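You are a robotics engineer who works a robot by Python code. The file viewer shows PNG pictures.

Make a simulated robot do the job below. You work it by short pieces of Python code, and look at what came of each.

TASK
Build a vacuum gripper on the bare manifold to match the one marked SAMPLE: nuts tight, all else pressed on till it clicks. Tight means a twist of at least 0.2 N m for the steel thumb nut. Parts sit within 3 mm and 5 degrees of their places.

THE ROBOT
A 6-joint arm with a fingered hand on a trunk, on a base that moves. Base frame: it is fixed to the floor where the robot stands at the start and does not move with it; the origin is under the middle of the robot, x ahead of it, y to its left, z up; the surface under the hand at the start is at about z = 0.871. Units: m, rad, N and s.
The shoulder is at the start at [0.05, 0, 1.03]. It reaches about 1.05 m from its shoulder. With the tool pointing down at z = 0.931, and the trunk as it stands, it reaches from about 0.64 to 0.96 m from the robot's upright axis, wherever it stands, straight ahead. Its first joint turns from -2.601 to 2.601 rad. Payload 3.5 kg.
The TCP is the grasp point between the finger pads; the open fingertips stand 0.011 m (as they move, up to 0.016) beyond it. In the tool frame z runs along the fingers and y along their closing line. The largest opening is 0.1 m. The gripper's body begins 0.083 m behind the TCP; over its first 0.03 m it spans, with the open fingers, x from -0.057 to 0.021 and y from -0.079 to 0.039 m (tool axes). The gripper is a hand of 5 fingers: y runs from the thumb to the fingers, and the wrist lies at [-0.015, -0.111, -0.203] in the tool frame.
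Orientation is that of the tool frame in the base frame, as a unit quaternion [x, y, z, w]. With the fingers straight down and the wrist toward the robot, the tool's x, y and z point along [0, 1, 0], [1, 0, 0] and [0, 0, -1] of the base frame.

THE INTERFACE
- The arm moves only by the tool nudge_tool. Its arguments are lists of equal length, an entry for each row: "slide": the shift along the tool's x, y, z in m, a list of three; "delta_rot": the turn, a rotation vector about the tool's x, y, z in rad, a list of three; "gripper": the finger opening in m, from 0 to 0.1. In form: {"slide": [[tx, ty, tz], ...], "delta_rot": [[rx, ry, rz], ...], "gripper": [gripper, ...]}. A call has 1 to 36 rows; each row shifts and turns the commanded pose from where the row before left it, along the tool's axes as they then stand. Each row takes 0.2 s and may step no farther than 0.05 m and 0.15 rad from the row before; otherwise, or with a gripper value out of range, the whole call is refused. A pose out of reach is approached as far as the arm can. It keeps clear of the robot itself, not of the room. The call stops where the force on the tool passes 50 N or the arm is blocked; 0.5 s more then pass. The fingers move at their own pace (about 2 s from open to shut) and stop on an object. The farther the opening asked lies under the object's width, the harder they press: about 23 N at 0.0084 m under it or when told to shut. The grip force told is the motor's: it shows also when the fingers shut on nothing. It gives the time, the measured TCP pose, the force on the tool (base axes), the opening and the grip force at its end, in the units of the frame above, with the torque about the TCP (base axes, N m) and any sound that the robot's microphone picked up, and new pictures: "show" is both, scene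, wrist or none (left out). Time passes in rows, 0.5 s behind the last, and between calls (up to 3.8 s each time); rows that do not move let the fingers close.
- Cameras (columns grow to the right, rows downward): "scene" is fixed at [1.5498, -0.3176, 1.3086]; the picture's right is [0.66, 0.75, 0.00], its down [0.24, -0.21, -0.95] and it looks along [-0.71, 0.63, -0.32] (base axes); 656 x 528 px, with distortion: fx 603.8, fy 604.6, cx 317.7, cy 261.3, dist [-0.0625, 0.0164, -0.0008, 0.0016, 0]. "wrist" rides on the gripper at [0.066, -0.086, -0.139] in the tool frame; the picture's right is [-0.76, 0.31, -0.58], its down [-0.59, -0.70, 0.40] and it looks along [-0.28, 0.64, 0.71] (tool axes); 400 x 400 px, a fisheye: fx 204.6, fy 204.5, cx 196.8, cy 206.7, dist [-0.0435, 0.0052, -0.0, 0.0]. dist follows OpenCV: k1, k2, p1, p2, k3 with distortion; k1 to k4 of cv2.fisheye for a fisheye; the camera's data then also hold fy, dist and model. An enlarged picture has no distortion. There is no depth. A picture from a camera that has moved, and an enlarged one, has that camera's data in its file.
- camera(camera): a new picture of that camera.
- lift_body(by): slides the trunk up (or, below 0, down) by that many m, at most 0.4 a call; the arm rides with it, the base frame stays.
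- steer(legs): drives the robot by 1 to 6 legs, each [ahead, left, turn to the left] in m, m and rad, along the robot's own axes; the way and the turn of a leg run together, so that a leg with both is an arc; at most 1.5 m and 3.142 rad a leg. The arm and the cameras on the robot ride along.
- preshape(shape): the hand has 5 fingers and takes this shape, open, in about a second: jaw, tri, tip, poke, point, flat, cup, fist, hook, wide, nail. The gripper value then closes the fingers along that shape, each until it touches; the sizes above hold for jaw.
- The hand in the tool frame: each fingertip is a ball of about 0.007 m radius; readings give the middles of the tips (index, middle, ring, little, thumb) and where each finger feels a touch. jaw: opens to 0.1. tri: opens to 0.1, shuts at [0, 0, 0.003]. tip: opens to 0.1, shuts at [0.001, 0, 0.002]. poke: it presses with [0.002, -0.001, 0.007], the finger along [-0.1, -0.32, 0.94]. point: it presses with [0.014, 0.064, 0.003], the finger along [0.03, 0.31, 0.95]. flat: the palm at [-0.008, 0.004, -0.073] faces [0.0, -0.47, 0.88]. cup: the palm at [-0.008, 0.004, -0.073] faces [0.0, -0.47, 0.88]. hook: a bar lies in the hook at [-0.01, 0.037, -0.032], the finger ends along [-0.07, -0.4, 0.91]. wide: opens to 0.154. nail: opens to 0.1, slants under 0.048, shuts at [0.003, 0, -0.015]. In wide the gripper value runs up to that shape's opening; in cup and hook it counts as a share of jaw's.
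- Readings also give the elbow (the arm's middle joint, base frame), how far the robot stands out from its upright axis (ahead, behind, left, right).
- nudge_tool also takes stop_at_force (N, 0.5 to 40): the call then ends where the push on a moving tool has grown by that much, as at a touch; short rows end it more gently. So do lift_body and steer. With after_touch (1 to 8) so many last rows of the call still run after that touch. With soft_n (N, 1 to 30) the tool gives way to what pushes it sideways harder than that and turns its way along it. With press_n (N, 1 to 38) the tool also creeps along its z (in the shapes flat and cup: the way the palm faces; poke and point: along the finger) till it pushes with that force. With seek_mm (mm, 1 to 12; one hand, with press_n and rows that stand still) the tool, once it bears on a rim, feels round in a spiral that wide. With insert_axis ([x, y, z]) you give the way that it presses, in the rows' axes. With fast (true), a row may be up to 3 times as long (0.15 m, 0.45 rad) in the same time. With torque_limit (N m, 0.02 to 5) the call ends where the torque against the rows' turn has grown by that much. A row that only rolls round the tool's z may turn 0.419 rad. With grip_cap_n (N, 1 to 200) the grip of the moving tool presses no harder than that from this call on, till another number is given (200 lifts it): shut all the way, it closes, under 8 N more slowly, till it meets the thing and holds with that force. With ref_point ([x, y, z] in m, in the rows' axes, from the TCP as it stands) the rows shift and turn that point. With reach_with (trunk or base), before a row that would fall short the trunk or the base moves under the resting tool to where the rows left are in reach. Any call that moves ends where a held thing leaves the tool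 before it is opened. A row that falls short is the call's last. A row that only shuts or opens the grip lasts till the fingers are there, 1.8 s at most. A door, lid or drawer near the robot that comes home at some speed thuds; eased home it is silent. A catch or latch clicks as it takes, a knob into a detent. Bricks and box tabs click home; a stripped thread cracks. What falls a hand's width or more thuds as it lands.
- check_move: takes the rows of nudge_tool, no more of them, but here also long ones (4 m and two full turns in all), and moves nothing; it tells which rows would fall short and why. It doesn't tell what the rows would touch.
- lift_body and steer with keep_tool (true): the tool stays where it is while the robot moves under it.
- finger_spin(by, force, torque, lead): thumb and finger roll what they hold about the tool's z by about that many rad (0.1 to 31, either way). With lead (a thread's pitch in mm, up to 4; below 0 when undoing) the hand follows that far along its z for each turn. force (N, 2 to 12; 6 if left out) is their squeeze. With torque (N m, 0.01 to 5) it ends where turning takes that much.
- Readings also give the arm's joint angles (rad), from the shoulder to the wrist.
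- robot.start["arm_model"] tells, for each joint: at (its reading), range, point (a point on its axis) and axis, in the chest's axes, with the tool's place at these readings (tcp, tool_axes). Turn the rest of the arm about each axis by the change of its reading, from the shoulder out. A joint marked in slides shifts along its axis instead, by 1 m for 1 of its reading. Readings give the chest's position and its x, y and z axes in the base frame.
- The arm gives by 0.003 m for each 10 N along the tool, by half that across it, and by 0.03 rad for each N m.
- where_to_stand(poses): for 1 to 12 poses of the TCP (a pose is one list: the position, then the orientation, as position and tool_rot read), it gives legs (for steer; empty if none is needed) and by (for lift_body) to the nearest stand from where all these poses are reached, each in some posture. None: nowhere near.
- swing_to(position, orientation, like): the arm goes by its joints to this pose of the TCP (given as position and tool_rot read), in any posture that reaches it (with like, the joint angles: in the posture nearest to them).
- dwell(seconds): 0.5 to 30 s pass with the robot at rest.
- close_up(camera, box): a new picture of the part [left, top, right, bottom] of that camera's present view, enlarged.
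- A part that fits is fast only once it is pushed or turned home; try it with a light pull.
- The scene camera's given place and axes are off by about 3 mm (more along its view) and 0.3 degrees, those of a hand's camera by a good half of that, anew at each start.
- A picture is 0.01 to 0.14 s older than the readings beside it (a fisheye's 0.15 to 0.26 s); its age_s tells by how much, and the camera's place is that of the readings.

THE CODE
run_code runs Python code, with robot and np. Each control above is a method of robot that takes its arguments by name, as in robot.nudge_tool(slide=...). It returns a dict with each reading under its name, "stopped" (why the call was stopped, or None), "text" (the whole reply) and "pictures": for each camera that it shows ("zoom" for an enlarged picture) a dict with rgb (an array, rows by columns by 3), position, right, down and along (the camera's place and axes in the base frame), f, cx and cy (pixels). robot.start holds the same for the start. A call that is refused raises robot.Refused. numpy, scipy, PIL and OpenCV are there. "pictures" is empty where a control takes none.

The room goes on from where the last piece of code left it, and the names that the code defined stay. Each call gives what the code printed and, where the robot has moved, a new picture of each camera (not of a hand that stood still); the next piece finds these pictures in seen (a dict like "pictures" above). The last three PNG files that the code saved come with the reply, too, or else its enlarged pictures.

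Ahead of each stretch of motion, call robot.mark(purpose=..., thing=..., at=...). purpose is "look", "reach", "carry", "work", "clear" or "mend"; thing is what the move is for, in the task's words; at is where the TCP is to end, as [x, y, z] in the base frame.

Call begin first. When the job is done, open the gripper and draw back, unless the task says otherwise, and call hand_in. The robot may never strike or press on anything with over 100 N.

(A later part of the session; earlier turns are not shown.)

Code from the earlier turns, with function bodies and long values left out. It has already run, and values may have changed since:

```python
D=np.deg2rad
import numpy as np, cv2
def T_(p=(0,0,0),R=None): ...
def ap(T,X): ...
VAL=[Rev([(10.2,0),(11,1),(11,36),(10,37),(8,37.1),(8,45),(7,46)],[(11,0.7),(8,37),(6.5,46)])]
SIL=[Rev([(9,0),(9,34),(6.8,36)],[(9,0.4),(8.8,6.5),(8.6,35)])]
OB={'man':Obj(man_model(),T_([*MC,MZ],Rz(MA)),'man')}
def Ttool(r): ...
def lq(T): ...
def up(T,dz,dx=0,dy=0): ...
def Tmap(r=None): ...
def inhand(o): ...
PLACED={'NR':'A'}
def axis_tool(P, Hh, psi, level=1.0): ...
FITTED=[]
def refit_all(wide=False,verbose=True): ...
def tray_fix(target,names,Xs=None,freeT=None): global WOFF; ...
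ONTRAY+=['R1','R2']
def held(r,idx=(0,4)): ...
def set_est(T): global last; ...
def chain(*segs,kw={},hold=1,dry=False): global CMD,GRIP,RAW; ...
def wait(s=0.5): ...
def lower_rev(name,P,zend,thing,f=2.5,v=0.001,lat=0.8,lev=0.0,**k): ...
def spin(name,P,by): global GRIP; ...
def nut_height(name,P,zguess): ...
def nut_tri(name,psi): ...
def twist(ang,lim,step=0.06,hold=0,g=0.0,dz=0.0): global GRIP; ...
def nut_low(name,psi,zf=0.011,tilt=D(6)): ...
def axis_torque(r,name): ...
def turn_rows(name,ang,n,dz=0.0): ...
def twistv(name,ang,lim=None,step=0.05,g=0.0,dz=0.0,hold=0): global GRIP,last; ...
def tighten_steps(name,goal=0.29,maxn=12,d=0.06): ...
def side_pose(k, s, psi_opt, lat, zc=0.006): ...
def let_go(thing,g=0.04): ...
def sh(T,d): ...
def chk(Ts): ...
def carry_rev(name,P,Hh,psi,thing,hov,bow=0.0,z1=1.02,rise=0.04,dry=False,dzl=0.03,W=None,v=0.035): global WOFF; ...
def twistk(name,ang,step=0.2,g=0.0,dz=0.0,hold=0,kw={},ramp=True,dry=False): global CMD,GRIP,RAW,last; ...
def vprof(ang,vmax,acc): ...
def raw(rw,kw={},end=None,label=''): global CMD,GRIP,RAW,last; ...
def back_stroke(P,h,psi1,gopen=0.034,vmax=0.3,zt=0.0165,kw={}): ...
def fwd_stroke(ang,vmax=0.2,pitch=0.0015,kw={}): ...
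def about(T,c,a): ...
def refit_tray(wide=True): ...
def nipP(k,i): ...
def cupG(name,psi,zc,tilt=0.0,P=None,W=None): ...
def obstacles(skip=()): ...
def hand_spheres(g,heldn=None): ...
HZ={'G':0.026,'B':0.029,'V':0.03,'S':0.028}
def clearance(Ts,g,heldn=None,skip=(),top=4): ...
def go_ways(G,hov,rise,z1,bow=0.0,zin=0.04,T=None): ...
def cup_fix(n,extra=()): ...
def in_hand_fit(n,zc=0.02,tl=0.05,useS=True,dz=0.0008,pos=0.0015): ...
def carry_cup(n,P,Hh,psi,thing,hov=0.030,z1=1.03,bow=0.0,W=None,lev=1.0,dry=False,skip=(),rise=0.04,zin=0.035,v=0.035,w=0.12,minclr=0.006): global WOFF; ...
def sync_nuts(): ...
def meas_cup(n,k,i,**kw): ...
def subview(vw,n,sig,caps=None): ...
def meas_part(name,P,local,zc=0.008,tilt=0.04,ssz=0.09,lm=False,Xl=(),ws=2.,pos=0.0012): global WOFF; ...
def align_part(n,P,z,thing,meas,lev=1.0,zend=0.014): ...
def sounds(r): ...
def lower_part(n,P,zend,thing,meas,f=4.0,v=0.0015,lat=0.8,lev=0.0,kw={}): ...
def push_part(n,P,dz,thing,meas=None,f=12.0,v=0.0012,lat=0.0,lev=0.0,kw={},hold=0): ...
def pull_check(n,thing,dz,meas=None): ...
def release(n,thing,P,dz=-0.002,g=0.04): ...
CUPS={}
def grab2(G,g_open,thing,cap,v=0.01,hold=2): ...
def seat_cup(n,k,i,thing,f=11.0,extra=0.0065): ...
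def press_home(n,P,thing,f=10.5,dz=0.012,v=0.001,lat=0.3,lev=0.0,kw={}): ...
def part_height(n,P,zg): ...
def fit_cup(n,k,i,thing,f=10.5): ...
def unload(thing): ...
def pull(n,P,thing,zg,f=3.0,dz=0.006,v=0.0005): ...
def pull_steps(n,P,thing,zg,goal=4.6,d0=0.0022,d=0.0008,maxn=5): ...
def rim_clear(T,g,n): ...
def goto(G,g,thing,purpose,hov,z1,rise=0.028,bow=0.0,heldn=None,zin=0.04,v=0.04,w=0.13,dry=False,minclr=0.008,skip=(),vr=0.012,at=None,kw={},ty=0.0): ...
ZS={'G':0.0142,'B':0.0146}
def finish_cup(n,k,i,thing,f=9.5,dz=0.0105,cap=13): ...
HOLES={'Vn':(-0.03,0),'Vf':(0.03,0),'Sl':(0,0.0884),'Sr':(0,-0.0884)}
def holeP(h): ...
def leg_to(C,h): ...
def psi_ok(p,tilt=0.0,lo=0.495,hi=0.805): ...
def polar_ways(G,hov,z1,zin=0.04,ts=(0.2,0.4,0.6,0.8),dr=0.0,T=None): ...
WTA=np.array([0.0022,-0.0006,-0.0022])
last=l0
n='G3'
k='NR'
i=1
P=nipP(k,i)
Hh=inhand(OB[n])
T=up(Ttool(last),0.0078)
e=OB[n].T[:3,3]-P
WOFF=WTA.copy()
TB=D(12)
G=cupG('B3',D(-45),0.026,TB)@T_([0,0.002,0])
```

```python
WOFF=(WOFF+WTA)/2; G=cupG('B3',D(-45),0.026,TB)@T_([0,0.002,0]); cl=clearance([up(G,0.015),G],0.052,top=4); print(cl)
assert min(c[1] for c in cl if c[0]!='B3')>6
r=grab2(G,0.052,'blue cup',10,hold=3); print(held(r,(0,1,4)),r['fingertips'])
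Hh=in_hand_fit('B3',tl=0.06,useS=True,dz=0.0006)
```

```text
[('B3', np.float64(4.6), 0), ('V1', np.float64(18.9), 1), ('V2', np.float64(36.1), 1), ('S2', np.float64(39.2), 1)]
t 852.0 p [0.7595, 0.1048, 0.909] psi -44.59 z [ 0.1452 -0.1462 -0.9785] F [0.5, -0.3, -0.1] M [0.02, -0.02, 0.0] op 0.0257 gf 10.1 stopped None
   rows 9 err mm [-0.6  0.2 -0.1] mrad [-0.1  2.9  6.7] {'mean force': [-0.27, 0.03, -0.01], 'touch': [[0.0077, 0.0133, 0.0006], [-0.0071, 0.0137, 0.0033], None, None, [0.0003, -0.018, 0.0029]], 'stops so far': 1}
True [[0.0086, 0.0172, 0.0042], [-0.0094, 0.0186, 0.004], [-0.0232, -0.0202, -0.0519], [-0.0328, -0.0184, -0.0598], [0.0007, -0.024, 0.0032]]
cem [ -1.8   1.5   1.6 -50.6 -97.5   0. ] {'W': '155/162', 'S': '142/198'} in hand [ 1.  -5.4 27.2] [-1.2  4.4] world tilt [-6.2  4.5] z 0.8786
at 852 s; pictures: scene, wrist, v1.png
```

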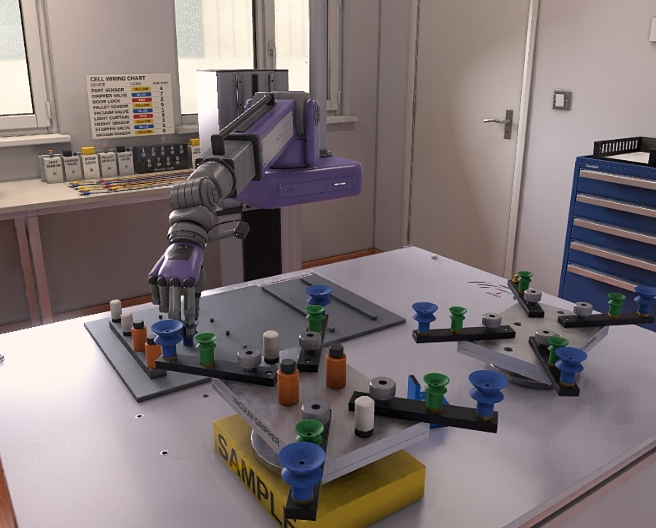

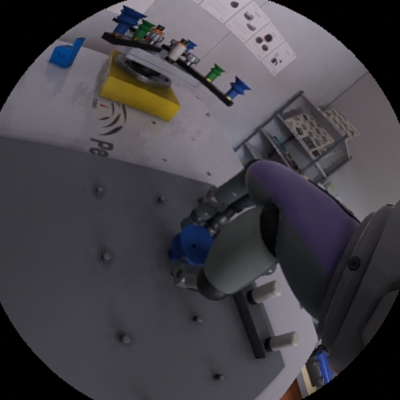

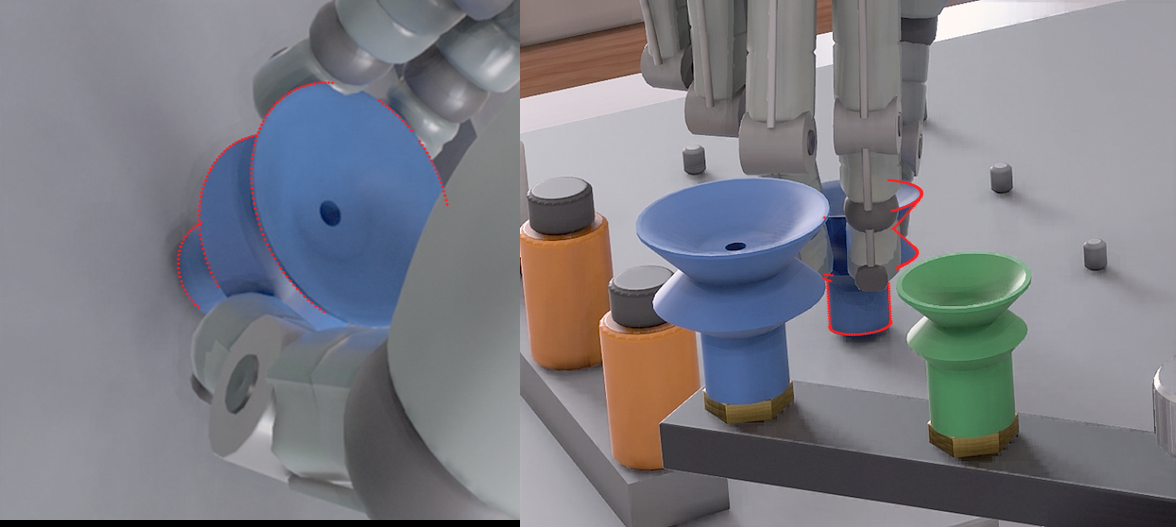

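```python
n='B3'; k='NL'; i=2; P=nipP(k,i); WMA=np.array([0.003,0.003,-0.0024])
r=carry_cup(n,P,Hh,D(32),'blue cup',hov=0.032,z1=1.035,bow=0.0,skip=((k,i),),W=WMA,lev=0.9,v=0.045,zin=0.05)
print(held(last,(0,1,4)),last['fingertips'])
v2,vs=meas_cup(n,k,i,tilt=0.05,pos=0.0015,lm=True)
```

```text
rows 23 L 0.548..0.655 q6max 1.10 every row is in reach [('G1', 17.2, 15), ('NL', 20.0, 15), ('NL1', 31.8, 15), ('V1', 56.5, 0)]
t 857.4 p [1.0461, 0.5955, 0.9927] psi 32.34 z [ 0.0679  0.0197 -0.9975] F [-0.6, 0.4, 0.0] M [-0.02, -0.03, 0.0] op 0.0248 gf 10.7 stopped None
   rows 23 err mm [1.2 0.1 0.8] mrad [-1.2  1.   5.3] {'mean force': [-0.02, 0.09, -0.13], 'touch': [[0.0065, 0.0135, 0.0015], [-0.0067, 0.013, 0.0034], None, None, [0.0012, -0.0191, 0.0029]], 'stops so far': 1}
True [[0.0086, 0.0172, 0.0042], [-0.0073, 0.0193, 0.004], [-0.0232, -0.0197, -0.0548], [-0.0322, -0.0172, -0.0621], [0.0011, -0.0234, 0.0025]]
cem [ 1.3 -0.9 -1.  29.9  4.4  0. ] inl {'W': '114/135', 'S': '228/314'} lm 4959/7568 loc 131/229 Wg [ 3.4  5.2 -2.4] WOFF [ 3.3  5.3 -2.1]
offset mm [ 1.96  2.24 31.49] tilt deg [ 1.06 -0.98] in hand [ 0.3 -4.5 28.4] [-2.5  4.3]
at 857 s; pictures: scene, wrist, v1.png, v2.png
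```

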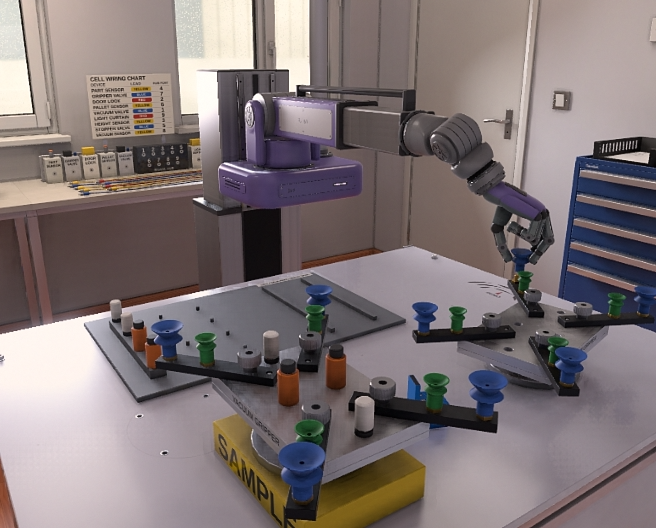

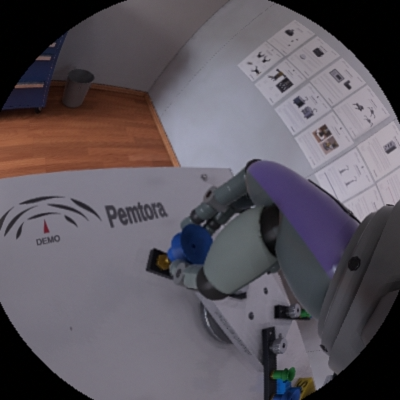

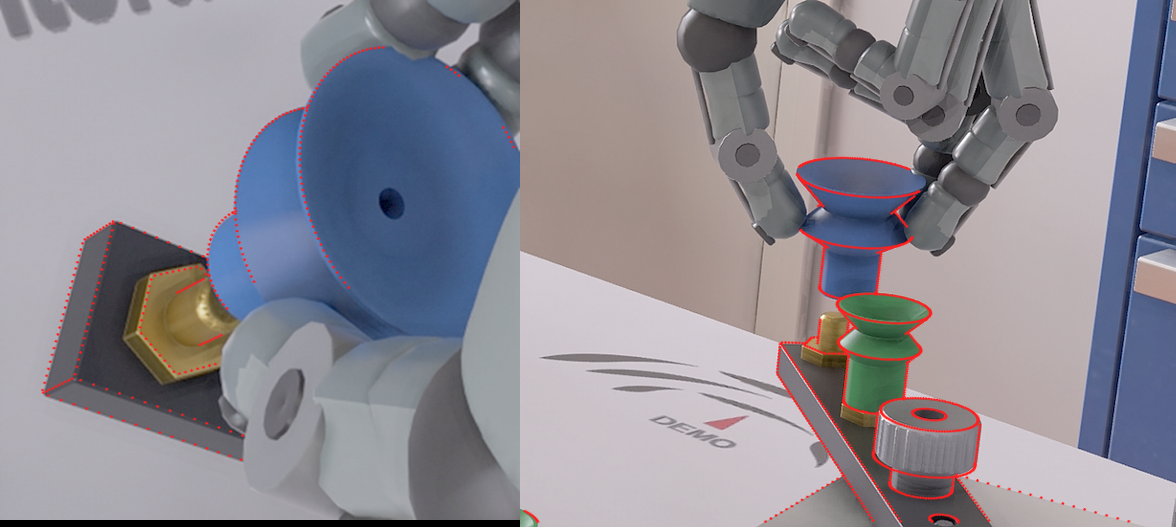

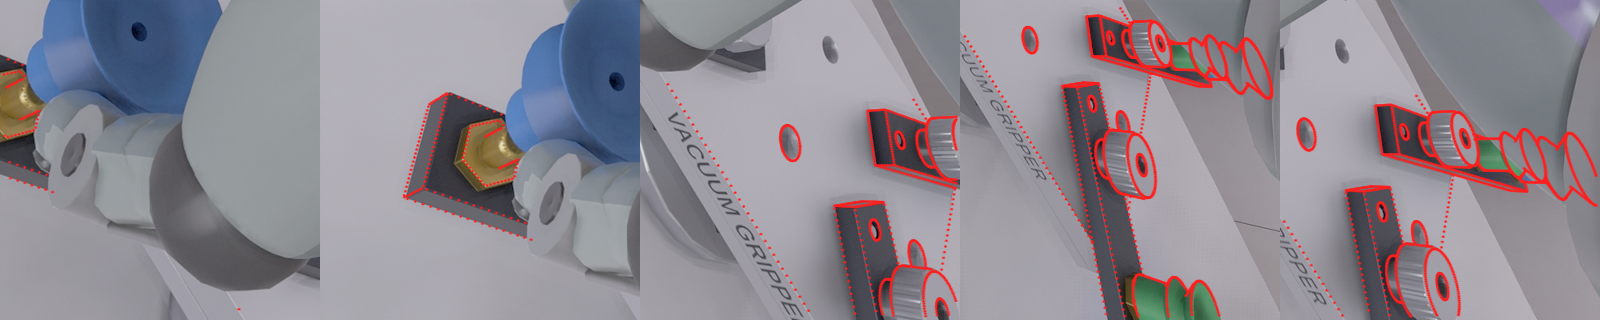

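```python
def finish_cup(n,k,i,thing,f=9.5,dz=0.0105,cap=13):
    P=nipP(k,i); zs=ZS[n[0]]
    lower_part(n,P,0.0165,thing,lambda:meas_cup(n,k,i,pos=0.0015),f=5.0,v=0.0015,lat=0.7,lev=0.5)
    z=OB[n].T[2,3]-P[2]
    if z>0.0205: print('not on the barb'); return False
    r=press_home(n,P,thing,f=f,dz=dz,kw=dict(grip_cap_n=cap)); z=part_height(n,P,zs)
    if not r.get('heard') or z>zs+0.0008: print('no snap'); return False
    return pull_steps(n,P,thing,zs,goal=2.3,d0=0.0012+0.0004*max(0,last['ft_force'][2] if last['stopped'] else 0),d=0.0005)
ok=fit_cup(n,k,i,'blue cup',f=9.5); print(ok)
```

```text
t 858.5 p [1.0435, 0.5943, 0.9869] psi 32.28 z [ 0.0799  0.0084 -0.9968] F [-0.3, 0.3, -0.3] M [-0.01, -0.02, 0.0] op 0.0248 gf 10.1 stopped None
   rows 5 err mm [0.4 0.7 1.1] mrad [1.6 3.6 1.7] {'mean force': [-0.1, -0.62, -0.23], 'touch': [[0.0066, 0.0123, 0.0028], [-0.0071, 0.0128, 0.0024], None, None, [0.0011, -0.0188, 0.0036]], 'stops so far': 1}
[0.0086, 0.0172, 0.0042] [-0.0073, 0.0193, 0.004] [0.0011, -0.0234, 0.0025]
cem [-0.2 -0.1  0.6 -1.3 -2.8  0. ] inl {'W': '114/134', 'S': '258/310'} lm 6003/9444 loc 98/148 Wg [ 2.9  3.4 -1.7] WOFF [ 2.5  4.2 -2.1]
offset mm [-0.9  -0.54 25.91] tilt deg [ 0.42 -0.7 ] in hand [ 0.7 -4.4 27.9] [-3.   4.2]
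t 860.7 p [1.0437, 0.593, 0.9757] psi 32.29 z [ 0.0842  0.0037 -0.9964] F [0.6, 1.2, 0.2] M [0.01, -0.04, 0.02] op 0.0249 gf 9.9 stopped None
   rows 8 err mm [-0.1 -1.3 -1. ] mrad [2.6 2.2 1. ] {'touch': [[0.007, 0.0124, 0.0038], [-0.0068, 0.0122, 0.0029], None, None, [0.0004, -0.0172, 0.0034]], 'stops so far': 1}
[0.0086, 0.0172, 0.0042] [-0.0073, 0.0193, 0.004] [0.0011, -0.0234, 0.0025]
cem [ 0.1 -0.  -0.   4.  -2.5 -0. ] inl {'W': '125/141', 'S': '213/269'} lm 5288/9408 loc 51/108 Wg [ 2.5  4.1 -3.2] WOFF [ 1.9  4.4 -2.6]
offset mm [-0.54  0.25 15.85] tilt deg [-0.41 -1.09] in hand [ 0.9 -3.9 27.8] [-3.2  3.3]
t 862.9 p [1.0431, 0.595, 0.9745] psi 32.40 z [ 0.085   0.0011 -0.9964] F [-0.6, 0.5, 2.5] M [0.04, 0.01, -0.03] op 0.0238 gf 13.5 stopped stopped in row 9: the force on the tool changed by as much as was asked; the commanded pose now lies on the row's line, as far along as the tool got
   rows 11 err mm [-0.8  1.1  8.6] mrad [-0.8  0.8  2.4] {'touch': [[0.0065, 0.0129, 0.001], [-0.0066, 0.0136, 0.0032], None, None, [0.0, -0.0176, 0.0031]], 'heard': 'snap', 'stops so far': 1}
[0.0086, 0.0172, 0.0042] [-0.0091, 0.0179, 0.0042] [0.0003, -0.0222, 0.0032] HEARD snap
offset [-0.11 -0.06 14.75] tilt [-0.3 -0.4] [[247, 213]]
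t 863.7 p [1.0433, 0.595, 0.975] psi 32.40 z [ 0.085   0.0011 -0.9964] F [-2.0, 0.6, -1.5] M [0.03, 0.05, 0.02] op 0.0232 gf 13.8 stopped None
   rows 4 err mm [ 0.2  0.  -1.7] mrad [-0.6  0.6  1.7] {'mean force': [-1.1, 1.07, -1.88], 'touch': [[0.0068, 0.014, 0.0008], [-0.0068, 0.0141, 0.0029], None, None, [0.0, -0.0183, 0.0028]], 'stops so far': 1}
t 864.4 p [1.0435, 0.595, 0.9742] psi 32.39 z [ 0.0823  0.0003 -0.9966] F [-3.2, 0.6, -4.8] M [-0.02, 0.02, 0.0] op 0.0231 gf 12.8 stopped None
   rows 3 err mm [ 0.4  0.  -3. ] mrad [-1.3  3.3  1.7] {'mean force': [-2.3, 1.09, -4.52], 'touch': [[0.0068, 0.013, 0.0007], [-0.0072, 0.0141, 0.0027], None, None, [0.0008, -0.0182, 0.004]], 'stops so far': 1}
offset [-0.11 -0.1  14.8 ] tilt [-0.3 -0.5] [[236, 200]]
pull ok -4.52 z 14.8 None
True
at 864 s; pictures: scene, wrist, v1.png
```

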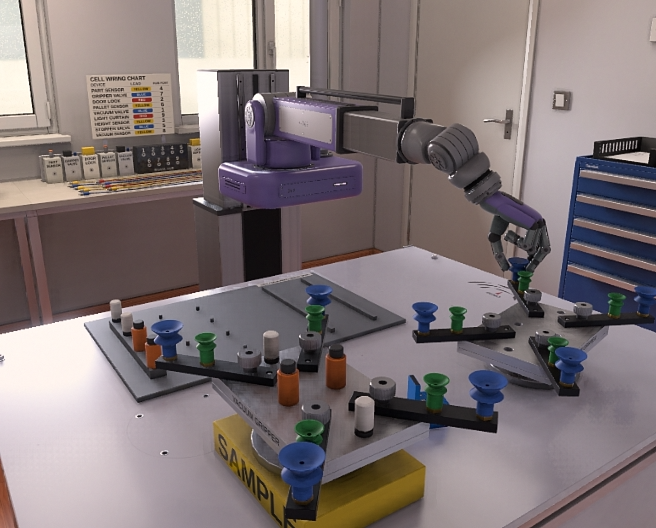

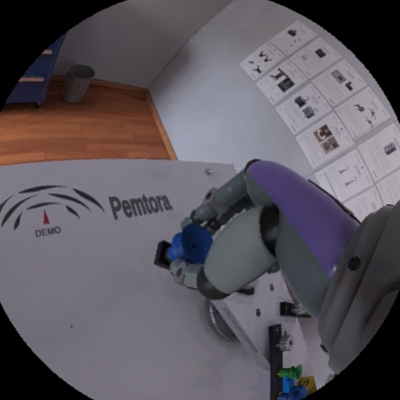

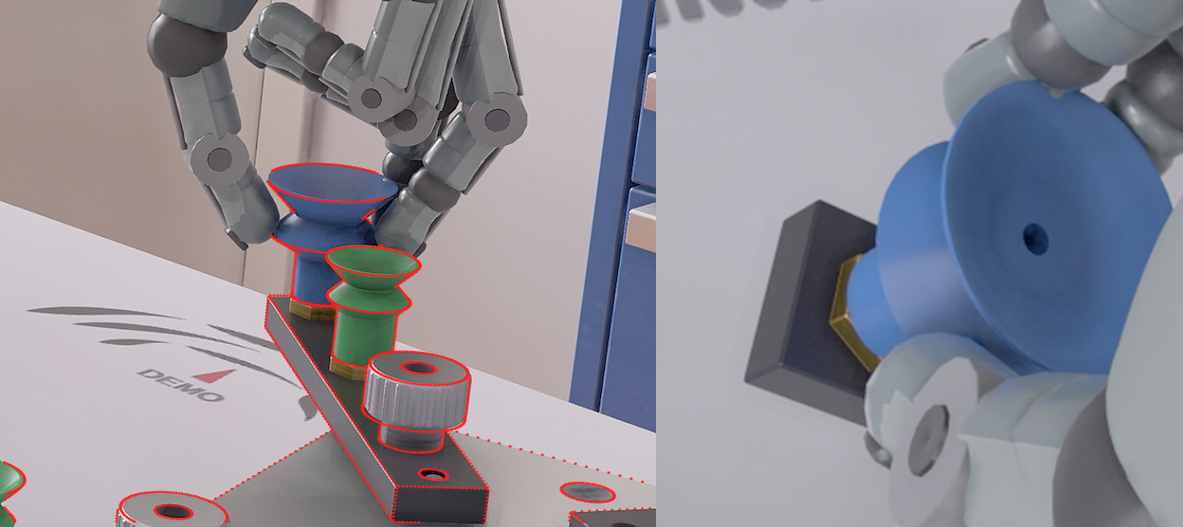

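```python
WOFF=np.array([0.0022,0.0043,-0.0023]); OB[n].T=T_(P+[0,0,0.0146]); print(rim_clear(up(Ttool(last),-0.002),0.05,n))
release('B3','blue cup',P+[0,0,0.0146],dz=-0.0022,g=0.05); CUPS['B3']=('NL',2); print(last.get('heard'))
_obst0=obstacles
def obstacles(skip=()): return _obst0(skip)+[('sampleB3',0.975,-0.043,0.02,1.023),('sampleG3',1.015,-0.017,0.018,1.016)]
for M in (VAL,SIL): print(M[0].p.tolist(),M[0].circ.tolist(),len(M))
def plugG(n,psi,zc,tilt=D(3)): return cupG(n,psi,zc,tilt)@T_([0,0.001,0])
WOFF=WTA.copy(); G=plugG('V2',D(-45),0.024)
r=goto(G,0.04,'valve','reach',0.036,1.035,rise=0.036,bow=0.0,v=0.045,ty=-0.0025)
v=tray_fix('V2',['V2','V1','S2','S1'],Xs=[ap(OB[k].T,[0,0,0.022]) for k in ('V2','V1','S2','S1')])
print(np.round(ap(inhand(OB['V2']),[0,0,0.024+0.036])*1000,1))
```

```text
[10.5  9.7  5.1]
t 866.3 p [1.0432, 0.5946, 0.9748] psi 32.40 z [ 0.085   0.0011 -0.9964] F [-0.9, -0.4, -0.3] M [-0.01, -0.02, 0.0] op 0.0501 gf 0.0 stopped None
   rows 2 err mm [ 0.1 -0.4 -0.2] mrad [-0.6  0.6  1.7] {'stops so far': 1}
None
[[0.010199999999999999, 0.0], [0.011, 0.001], [0.011, 0.036000000000000004], [0.01, 0.037], [0.008, 0.0371], [0.008, 0.045], [0.007, 0.046]] [[0.011, 0.0007], [0.008, 0.037], [0.006500000000000001, 0.046]] 1
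[[0.009000000000000001, 0.0], [0.009000000000000001, 0.034], [0.0068, 0.036000000000000004]] [[0.009000000000000001, 0.0004], [0.0088, 0.006500000000000001], [0.0086, 0.035]] 1
rows 23 L 0.609..0.700 q6max 1.10 every row is in reach [('V2', 15.7, 15), ('B3', 25.2, 0), ('V1', 26.2, 15), ('G1', 35.7, 0)]
t 871.6 p [0.8112, 0.0196, 0.9539] psi -45.09 z [ 0.0449 -0.0355 -0.9984] F [0.6, -1.0, -0.4] M [-0.02, 0.03, -0.01] op 0.0388 gf 0.0 stopped None
   rows 23 err mm [-0.5 -1.7 -2.1] mrad [ 1.6 -8.  -1.2] {'mean force': [-0.06, 0.06, -0.11], 'stops so far': 1}
cam [ 1.7 -0.9  0.   1.1  7.  -1.4] {'V2': '211/224', 'V1': '259/268', 'S2': '190/244', 'S1': '27/31'} WOFF [ 0.4  0.1 -2.1] target in hand [ 1.2 -2.5 62. ]
[1.3 0.7 2.1]
at 872 s; pictures: scene, wrist, v1.png
```

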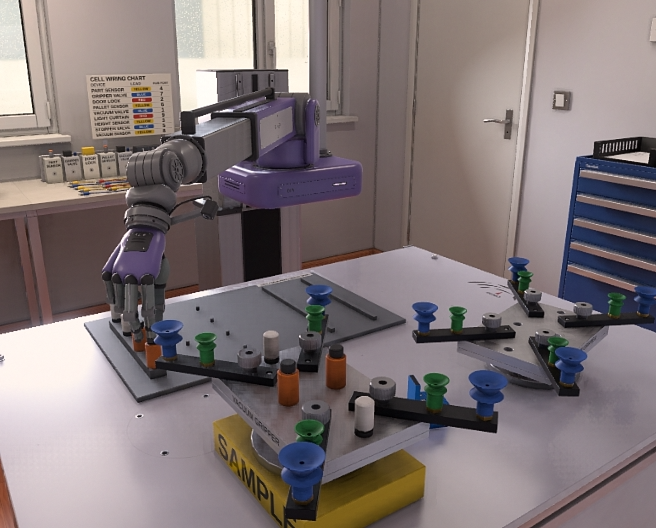

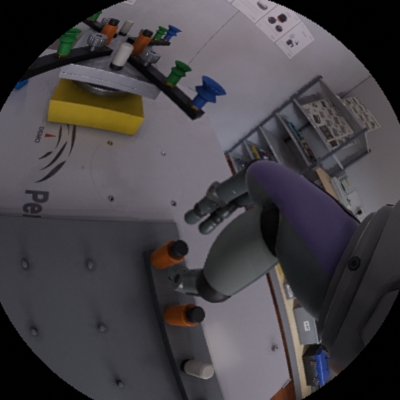

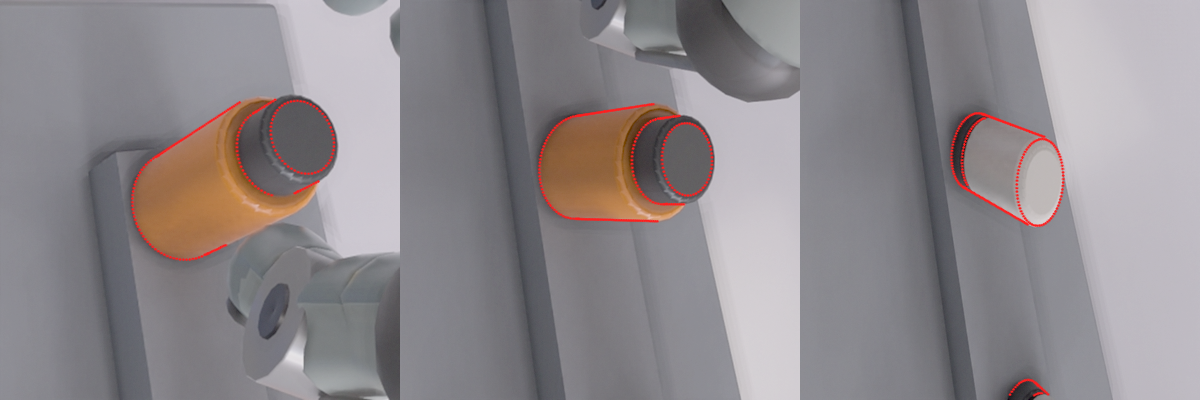

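```python
G=plugG('V2',D(-45),0.025); cl=clearance([up(G,0.015),G],0.038,top=3); print(cl)
r=grab2(G,0.038,'valve',13,hold=3); print(held(r,(0,1,4)),r['fingertips'])
Hh=in_hand_fit('V2',zc=0.022,tl=0.03,useS=True,dz=0.0005,pos=0.001)
```

```text
[('V2', np.float64(6.3), 0), ('V1', np.float64(18.6), 1), ('S2', np.float64(79.8), 1)]
t 875.2 p [0.8139, 0.0208, 0.9199] psi -45.09 z [ 0.0449 -0.0355 -0.9984] F [-0.2, -0.2, 0.4] M [0.02, 0.0, 0.02] op 0.0115 gf 11.2 stopped None
   rows 10 err mm [ 0.4  0.2 -1.1] mrad [ 1.6 -8.  -1.2] {'mean force': [0.0, 0.12, 0.29], 'touch': [[0.0056, 0.0062, 0.0028], [-0.006, 0.0088, 0.0042], None, None, [-0.0019, -0.0126, 0.003]], 'stops so far': 1}
True [[0.0093, 0.0099, 0.0027], [-0.009, 0.0125, 0.0041], [-0.0229, -0.0194, -0.049], [-0.0309, -0.0189, -0.0588], [0.0003, -0.0181, 0.0037]]
cem [ -2.9   0.6   0.8   5.3 -57.9   0. ] {'W': '136/162', 'S': '37/79'} in hand [-0.6 -3.4 26.9] [-2.4  1.3] world tilt [-3.  -0.6] z 0.8915
at 875 s; pictures: scene, wrist, v1.png
```

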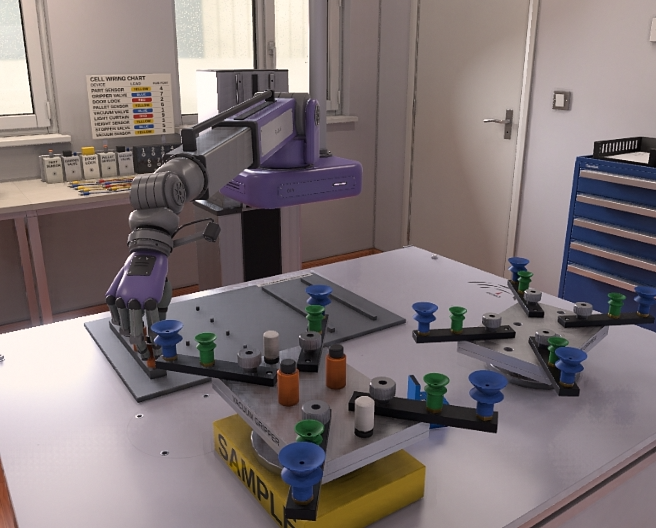

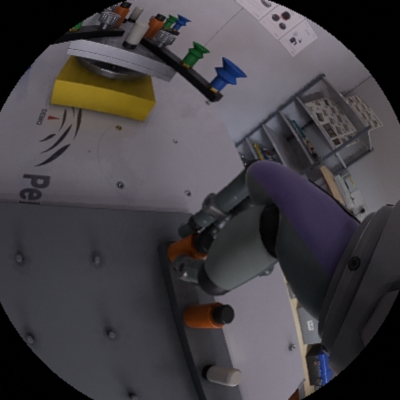

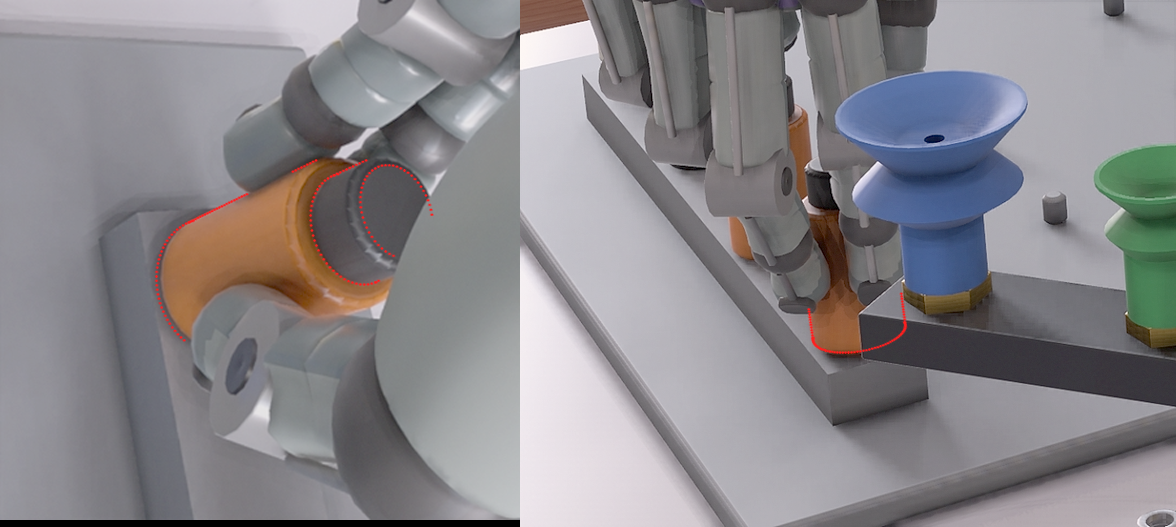

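```python
HZ.update({'V':0.042,'S':0.040})
def carry_plug(n,h,Hh,psi,thing,hov=0.022,z1=1.05,bow=0.1,W=None,lev=1.0,dry=False,zin=0.05,v=0.04,minclr=0.008):
    global WOFF
    P=holeP(h); W0=WOFF.copy(); WOFF=(WMA if W is None else W).copy(); Tp=axis_tool(P+[0,0,hov],Hh,psi,lev)
    try: r=goto(Tp,None,thing,'carry',0.0,z1,rise=0.036,bow=bow,heldn=n,zin=zin,v=v,w=0.12,dry=dry,skip=(),at=up(Tp,-hov)[:3,3],minclr=minclr,vr=0.007)
    except Exception as e: WOFF=W0; raise
    if dry: print(lq(up(Tp,-hov))); WOFF=W0; return r
    OB[n].T=Tmap()@Hh
    if n in ONTRAY: ONTRAY.remove(n)
    return r
WMA=np.array([0.003,0.0035,-0.0026])
for bow in (0.08,0.11):
    Ts=carry_plug('V2','Vf',Hh,D(-22),'valve',bow=bow,dry=True)
    W0=WOFF.copy(); WOFF=WMA.copy(); print([c for c in clearance(Ts,0.03,'V2',skip=('V2',),top=12) if c[0][0] in 'sBG']); WOFF=W0
```

```text
rows 26 L 0.650..0.792 q6max 1.01 every row is in reach [('plate', 6.4, 17), ('FR', 26.4, 17), ('FL', 28.9, 17), ('N2', 31.7, 17)]
(np.float64(0.7921133026294023), np.float64(0.8948170522824636))
[('sampleB1', np.float64(32.2), 11), ('B4', np.float64(37.4), 15), ('G3', np.float64(39.5), 17)]
rows 27 L 0.637..0.792 q6max 1.01 every row is in reach [('plate', 6.4, 18), ('FR', 26.4, 18), ('FL', 28.9, 18), ('N2', 31.7, 18)]
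(np.float64(0.7921133026294023), np.float64(0.8948170522824636))
[('sampleB1', np.float64(42.4), 11), ('G3', np.float64(50.6), 17)]
at 875 s; pictures: scene, wrist
```

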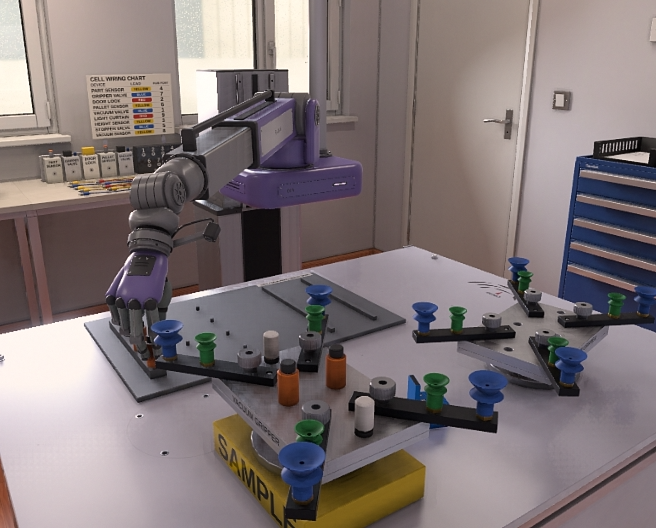

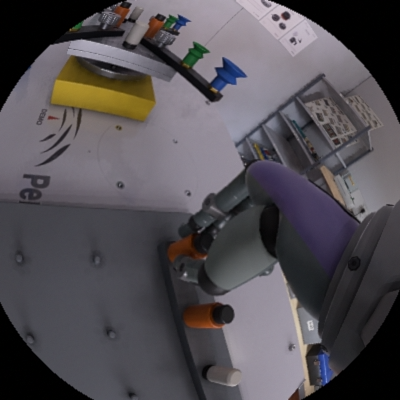

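```python
r=carry_plug('V2','Vf',Hh,D(-22),'valve',bow=0.10,hov=0.024,minclr=0.007)
print(held(last,(0,1,4)),last['fingertips'])
def meas_plug(n,h,**kw):
    P=holeP(h); o=OB[n]; others=sorted([q for q in HOLES if q!=h],key=lambda q:np.linalg.norm(holeP(q)-P))[:1]
    loc=[OB['man']]+[OB[a] for a in PLACED.values()]+[OB[a] for a in FITTED if a[0] in 'NV' and a!=n]
    kw.setdefault('zc',0.004)
    return meas_part(n,P,loc,Xl=[P]+[holeP(q) for q in others],**kw)
v2,vs=meas_plug('V2','Vf',lm=True)
```

```text
rows 27 L 0.641..0.792 q6max 1.01 every row is in reach [('plate', 8.4, 18), ('FR', 26.7, 18), ('FL', 29.2, 18), ('N2', 32.5, 18)]
t 881.6 p [1.1892, 0.4605, 0.9829] psi -22.09 z [ 0.0035 -0.041  -0.9992] F [-0.2, 0.8, 0.1] M [0.0, -0.04, -0.01] op 0.011 gf 12.8 stopped None
   rows 27 err mm [-1.4 -1.  -0.6] mrad [ 6.8  2.4 -2. ] {'mean force': [0.06, -0.16, -0.22], 'touch': [[0.0056, 0.0061, 0.0034], [-0.0072, 0.0087, 0.0039], None, None, [-0.0009, -0.0136, 0.0031]], 'stops so far': 1}
True [[0.0093, 0.0099, 0.0027], [-0.009, 0.0125, 0.0041], [-0.0235, -0.0192, -0.0555], [-0.0323, -0.0173, -0.0627], [0.0003, -0.0181, 0.0037]]
cem [  0.3  -0.8   0.9 -18.  -24.9   0. ] inl {'W': '131/132', 'S': '167/202'} lm 1531/2231 loc 275/416 Wg [ 3.4  2.5 -2.9] WOFF [ 3.4  2.5 -3. ]
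offset mm [ 0.77 -2.65 24.2 ] tilt deg [-1.12  1.05] in hand [-1.4 -2.  26.1] [-1.8 -0.2]
at 882 s; pictures: scene, wrist, v1.png, v2.png
```

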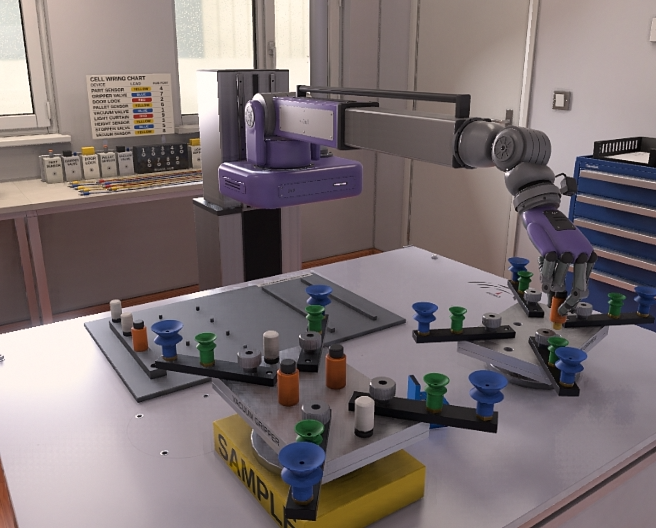

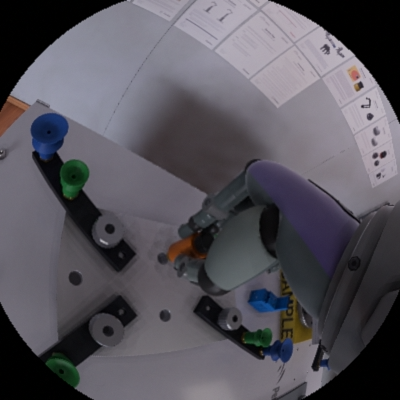

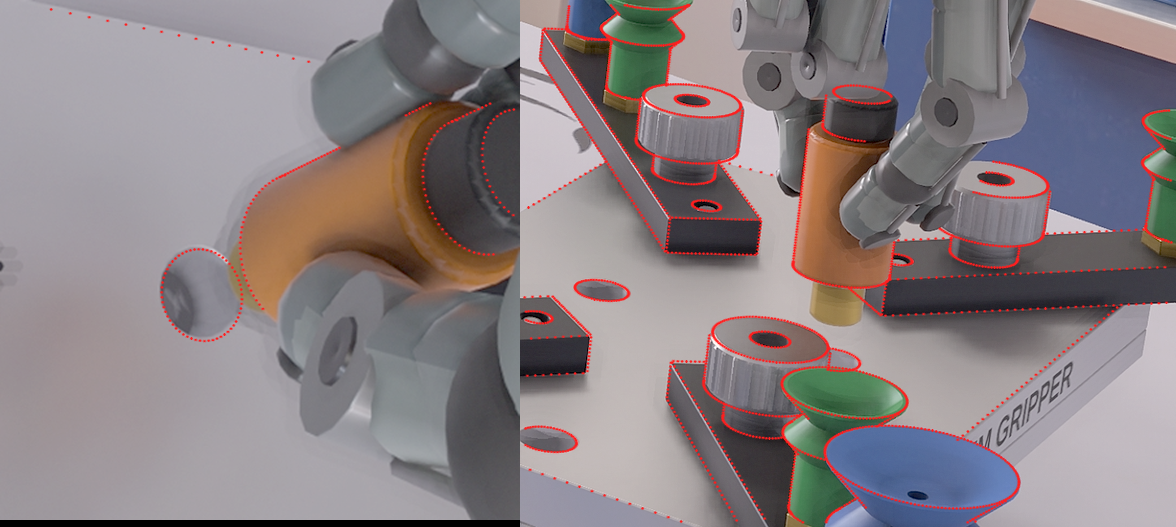

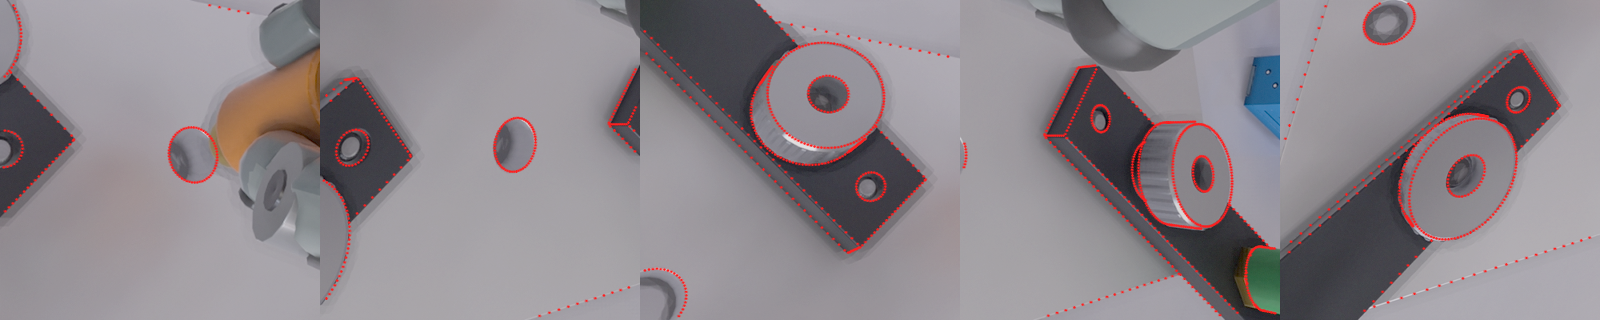

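```python
def meas_plug(n,h,**kw):
    P=holeP(h); others=sorted([q for q in HOLES if q!=h and q not in PLUGS.values()],key=lambda q:np.linalg.norm(holeP(q)-P))[:1]
    kw.setdefault('zc',0.004)
    return meas_part(n,P,[OB['man']],Xl=[P]+[holeP(q) for q in others],**kw)
PLUGS={}
n='V2'; h='Vf'; P=holeP(h)
v2,vs=meas_plug(n,h)
v2,vs=align_part(n,P,0.0135,'valve',lambda:meas_plug(n,h),lev=0.9,zend=0.0)
```

```text
cem [-0.5  0.6  0.1 23.1 11.5 -0. ] inl {'W': '131/137', 'S': '174/201'} lm 1554/2263 loc 180/209 Wg [ 3.4  2.5 -2.9] WOFF [ 3.5  2.2 -3.3]
offset mm [ 0.81 -2.69 24.24] tilt deg [-1.14  1.13] in hand [-1.2 -2.  25.7] [-1.7 -0.2]
t 882.9 p [1.1902, 0.4643, 0.9721] psi -22.11 z [-0.0093 -0.0328 -0.9994] F [0.5, 0.6, 0.0] M [0.0, -0.03, 0.05] op 0.011 gf 12.8 stopped None
   rows 6 err mm [ 0.7  1.1 -0.3] mrad [-4.4 -3.3 -1.7] {'mean force': [0.18, 0.36, -0.64], 'touch': [[0.0054, 0.0065, 0.0027], [-0.0072, 0.0078, 0.0039], None, None, [-0.0009, -0.0131, 0.0034]], 'stops so far': 1}
[0.0093, 0.0099, 0.0027] [-0.009, 0.0125, 0.0041] [0.0003, -0.0181, 0.0037]
cem [-0.4  0.1 -0.6 18.5  8.4 -0. ] inl {'W': '102/141', 'S': '157/207'} lm 1452/2117 loc 116/131 Wg [ 3.6  2.6 -2.8] WOFF [ 3.7  2.2 -3.3]
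offset mm [ 0.15  0.41 12.92] tilt deg [ 0.09 -0.5 ] in hand [-1.  -2.4 26.2] [-2.2  0.3]
at 883 s; pictures: scene, wrist, v1.png
```

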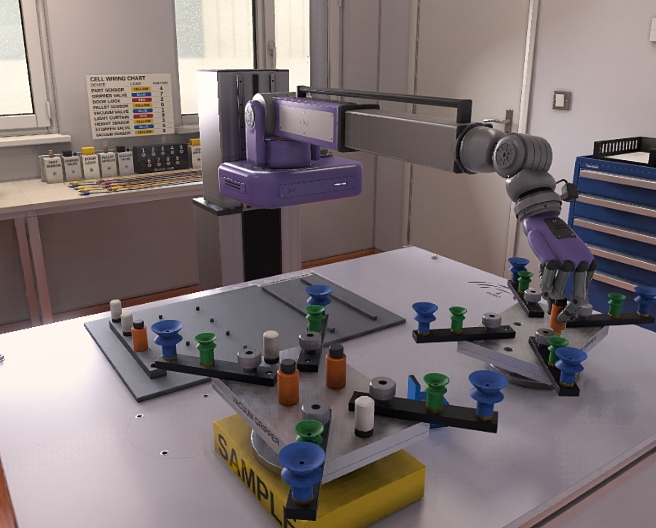

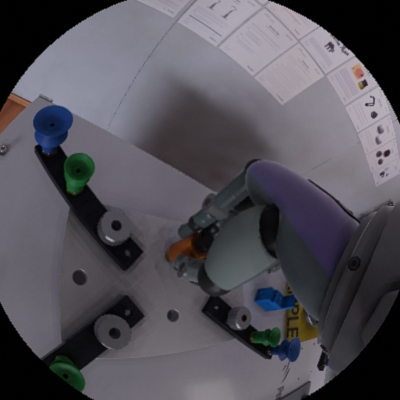

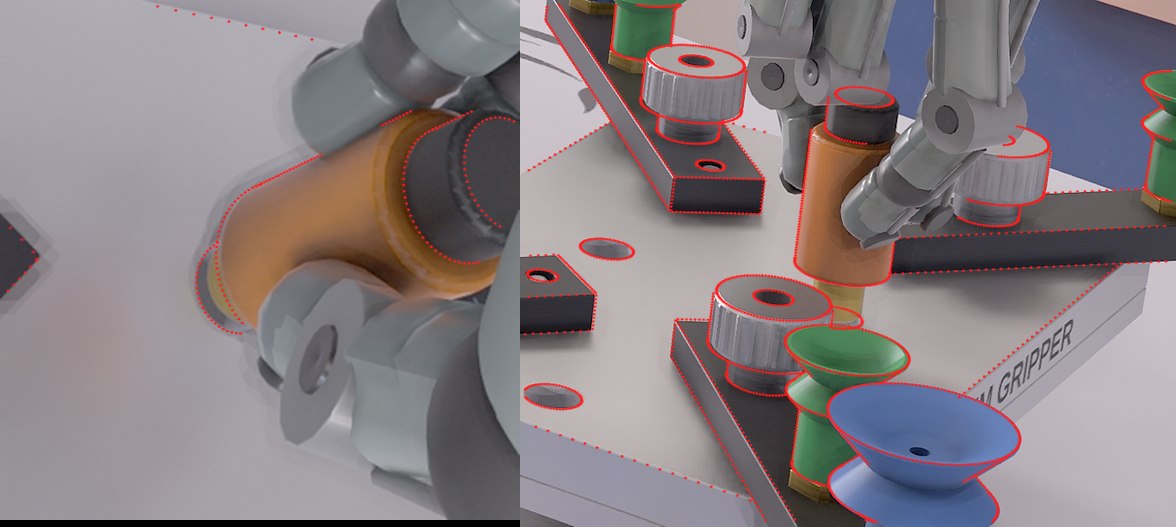

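```python
v2,vs=lower_part(n,P,0.0025,'valve',lambda:meas_plug(n,h,pos=0.0015),f=5.0,v=0.0015,lat=0.6,lev=0.3)
```

```text
t 885.1 p [1.1895, 0.4629, 0.9607] psi -22.27 z [-0.0093 -0.0328 -0.9994] F [-0.8, -0.3, -0.4] M [0.03, 0.01, 0.01] op 0.015 gf 13.1 stopped None
   rows 9 err mm [-0.1 -0.4 -1.2] mrad [-0.7 -2.  -4.1] {'touch': [[0.0051, 0.0067, 0.0028], [-0.0077, 0.0087, 0.0032], None, None, [0.0003, -0.0134, 0.0027]], 'stops so far': 1}
[0.0086, 0.0103, 0.0024] [-0.0088, 0.0122, 0.0026] [0.0005, -0.0177, 0.0023]
cem [-0.   0.5 -0.6 27.7  4.   0. ] inl {'W': '105/144', 'S': '116/170'} lm 1369/2050 loc 65/68 Wg [ 3.8  1.9 -2. ] WOFF [ 4.   1.7 -2.1]
offset mm [0.46 0.52 2.63] tilt deg [ 0.28 -1.64] in hand [-0.1 -2.7 27. ] [-3.4  1. ]
at 885 s; pictures: scene, wrist, v1.png
```

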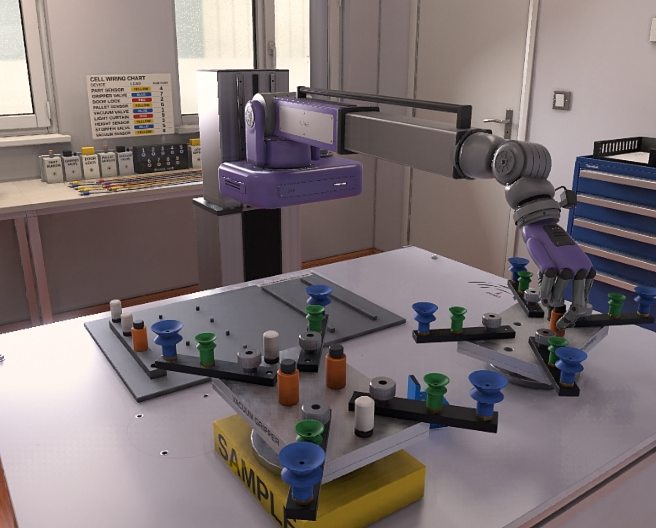

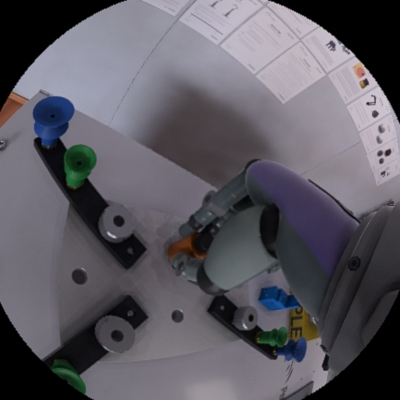

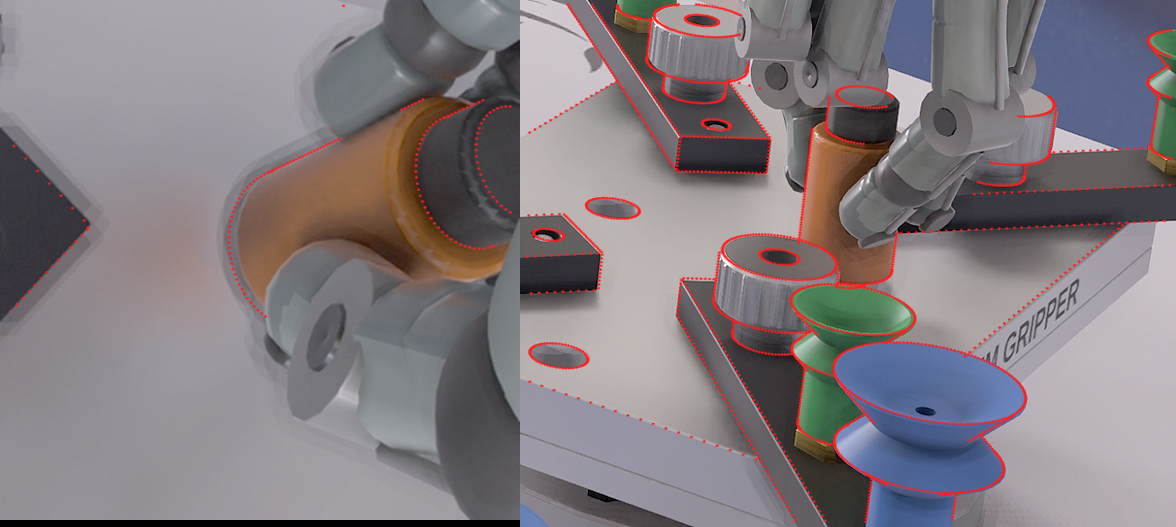

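```python
r=press_home(n,P,'valve',f=13,dz=0.012,lat=0.0,kw=dict(grip_cap_n=19)); z=part_height(n,P,0.0)
```

```text
t 888.3 p [1.1899, 0.4631, 0.9581] psi -22.17 z [-0.0065 -0.0333 -0.9994] F [-0.9, 1.2, 3.4] M [0.03, 0.03, 0.02] op 0.0078 gf 19.4 stopped stopped in row 13: the force on the tool changed by as much as was asked; the commanded pose now lies on the row's line, as far along as the tool got
   rows 13 err mm [ 0.3 -0.1  8.5] mrad [-1.1 -4.3 -1.4] {'touch': [[0.0062, 0.0049, 0.0035], [-0.0065, 0.0078, 0.0029], None, None, [-0.0006, -0.0127, 0.0038]], 'heard': 'snap', 'stops so far': 1}
[0.0099, 0.0083, 0.0013] [-0.0084, 0.0117, 0.0025] [0.0001, -0.0161, 0.0035] HEARD snap
offset [0.27 0.04 0.83] tilt [ 0.4 -0.5] [[163, 116]]
at 888 s; pictures: scene, wrist, v1.png
```

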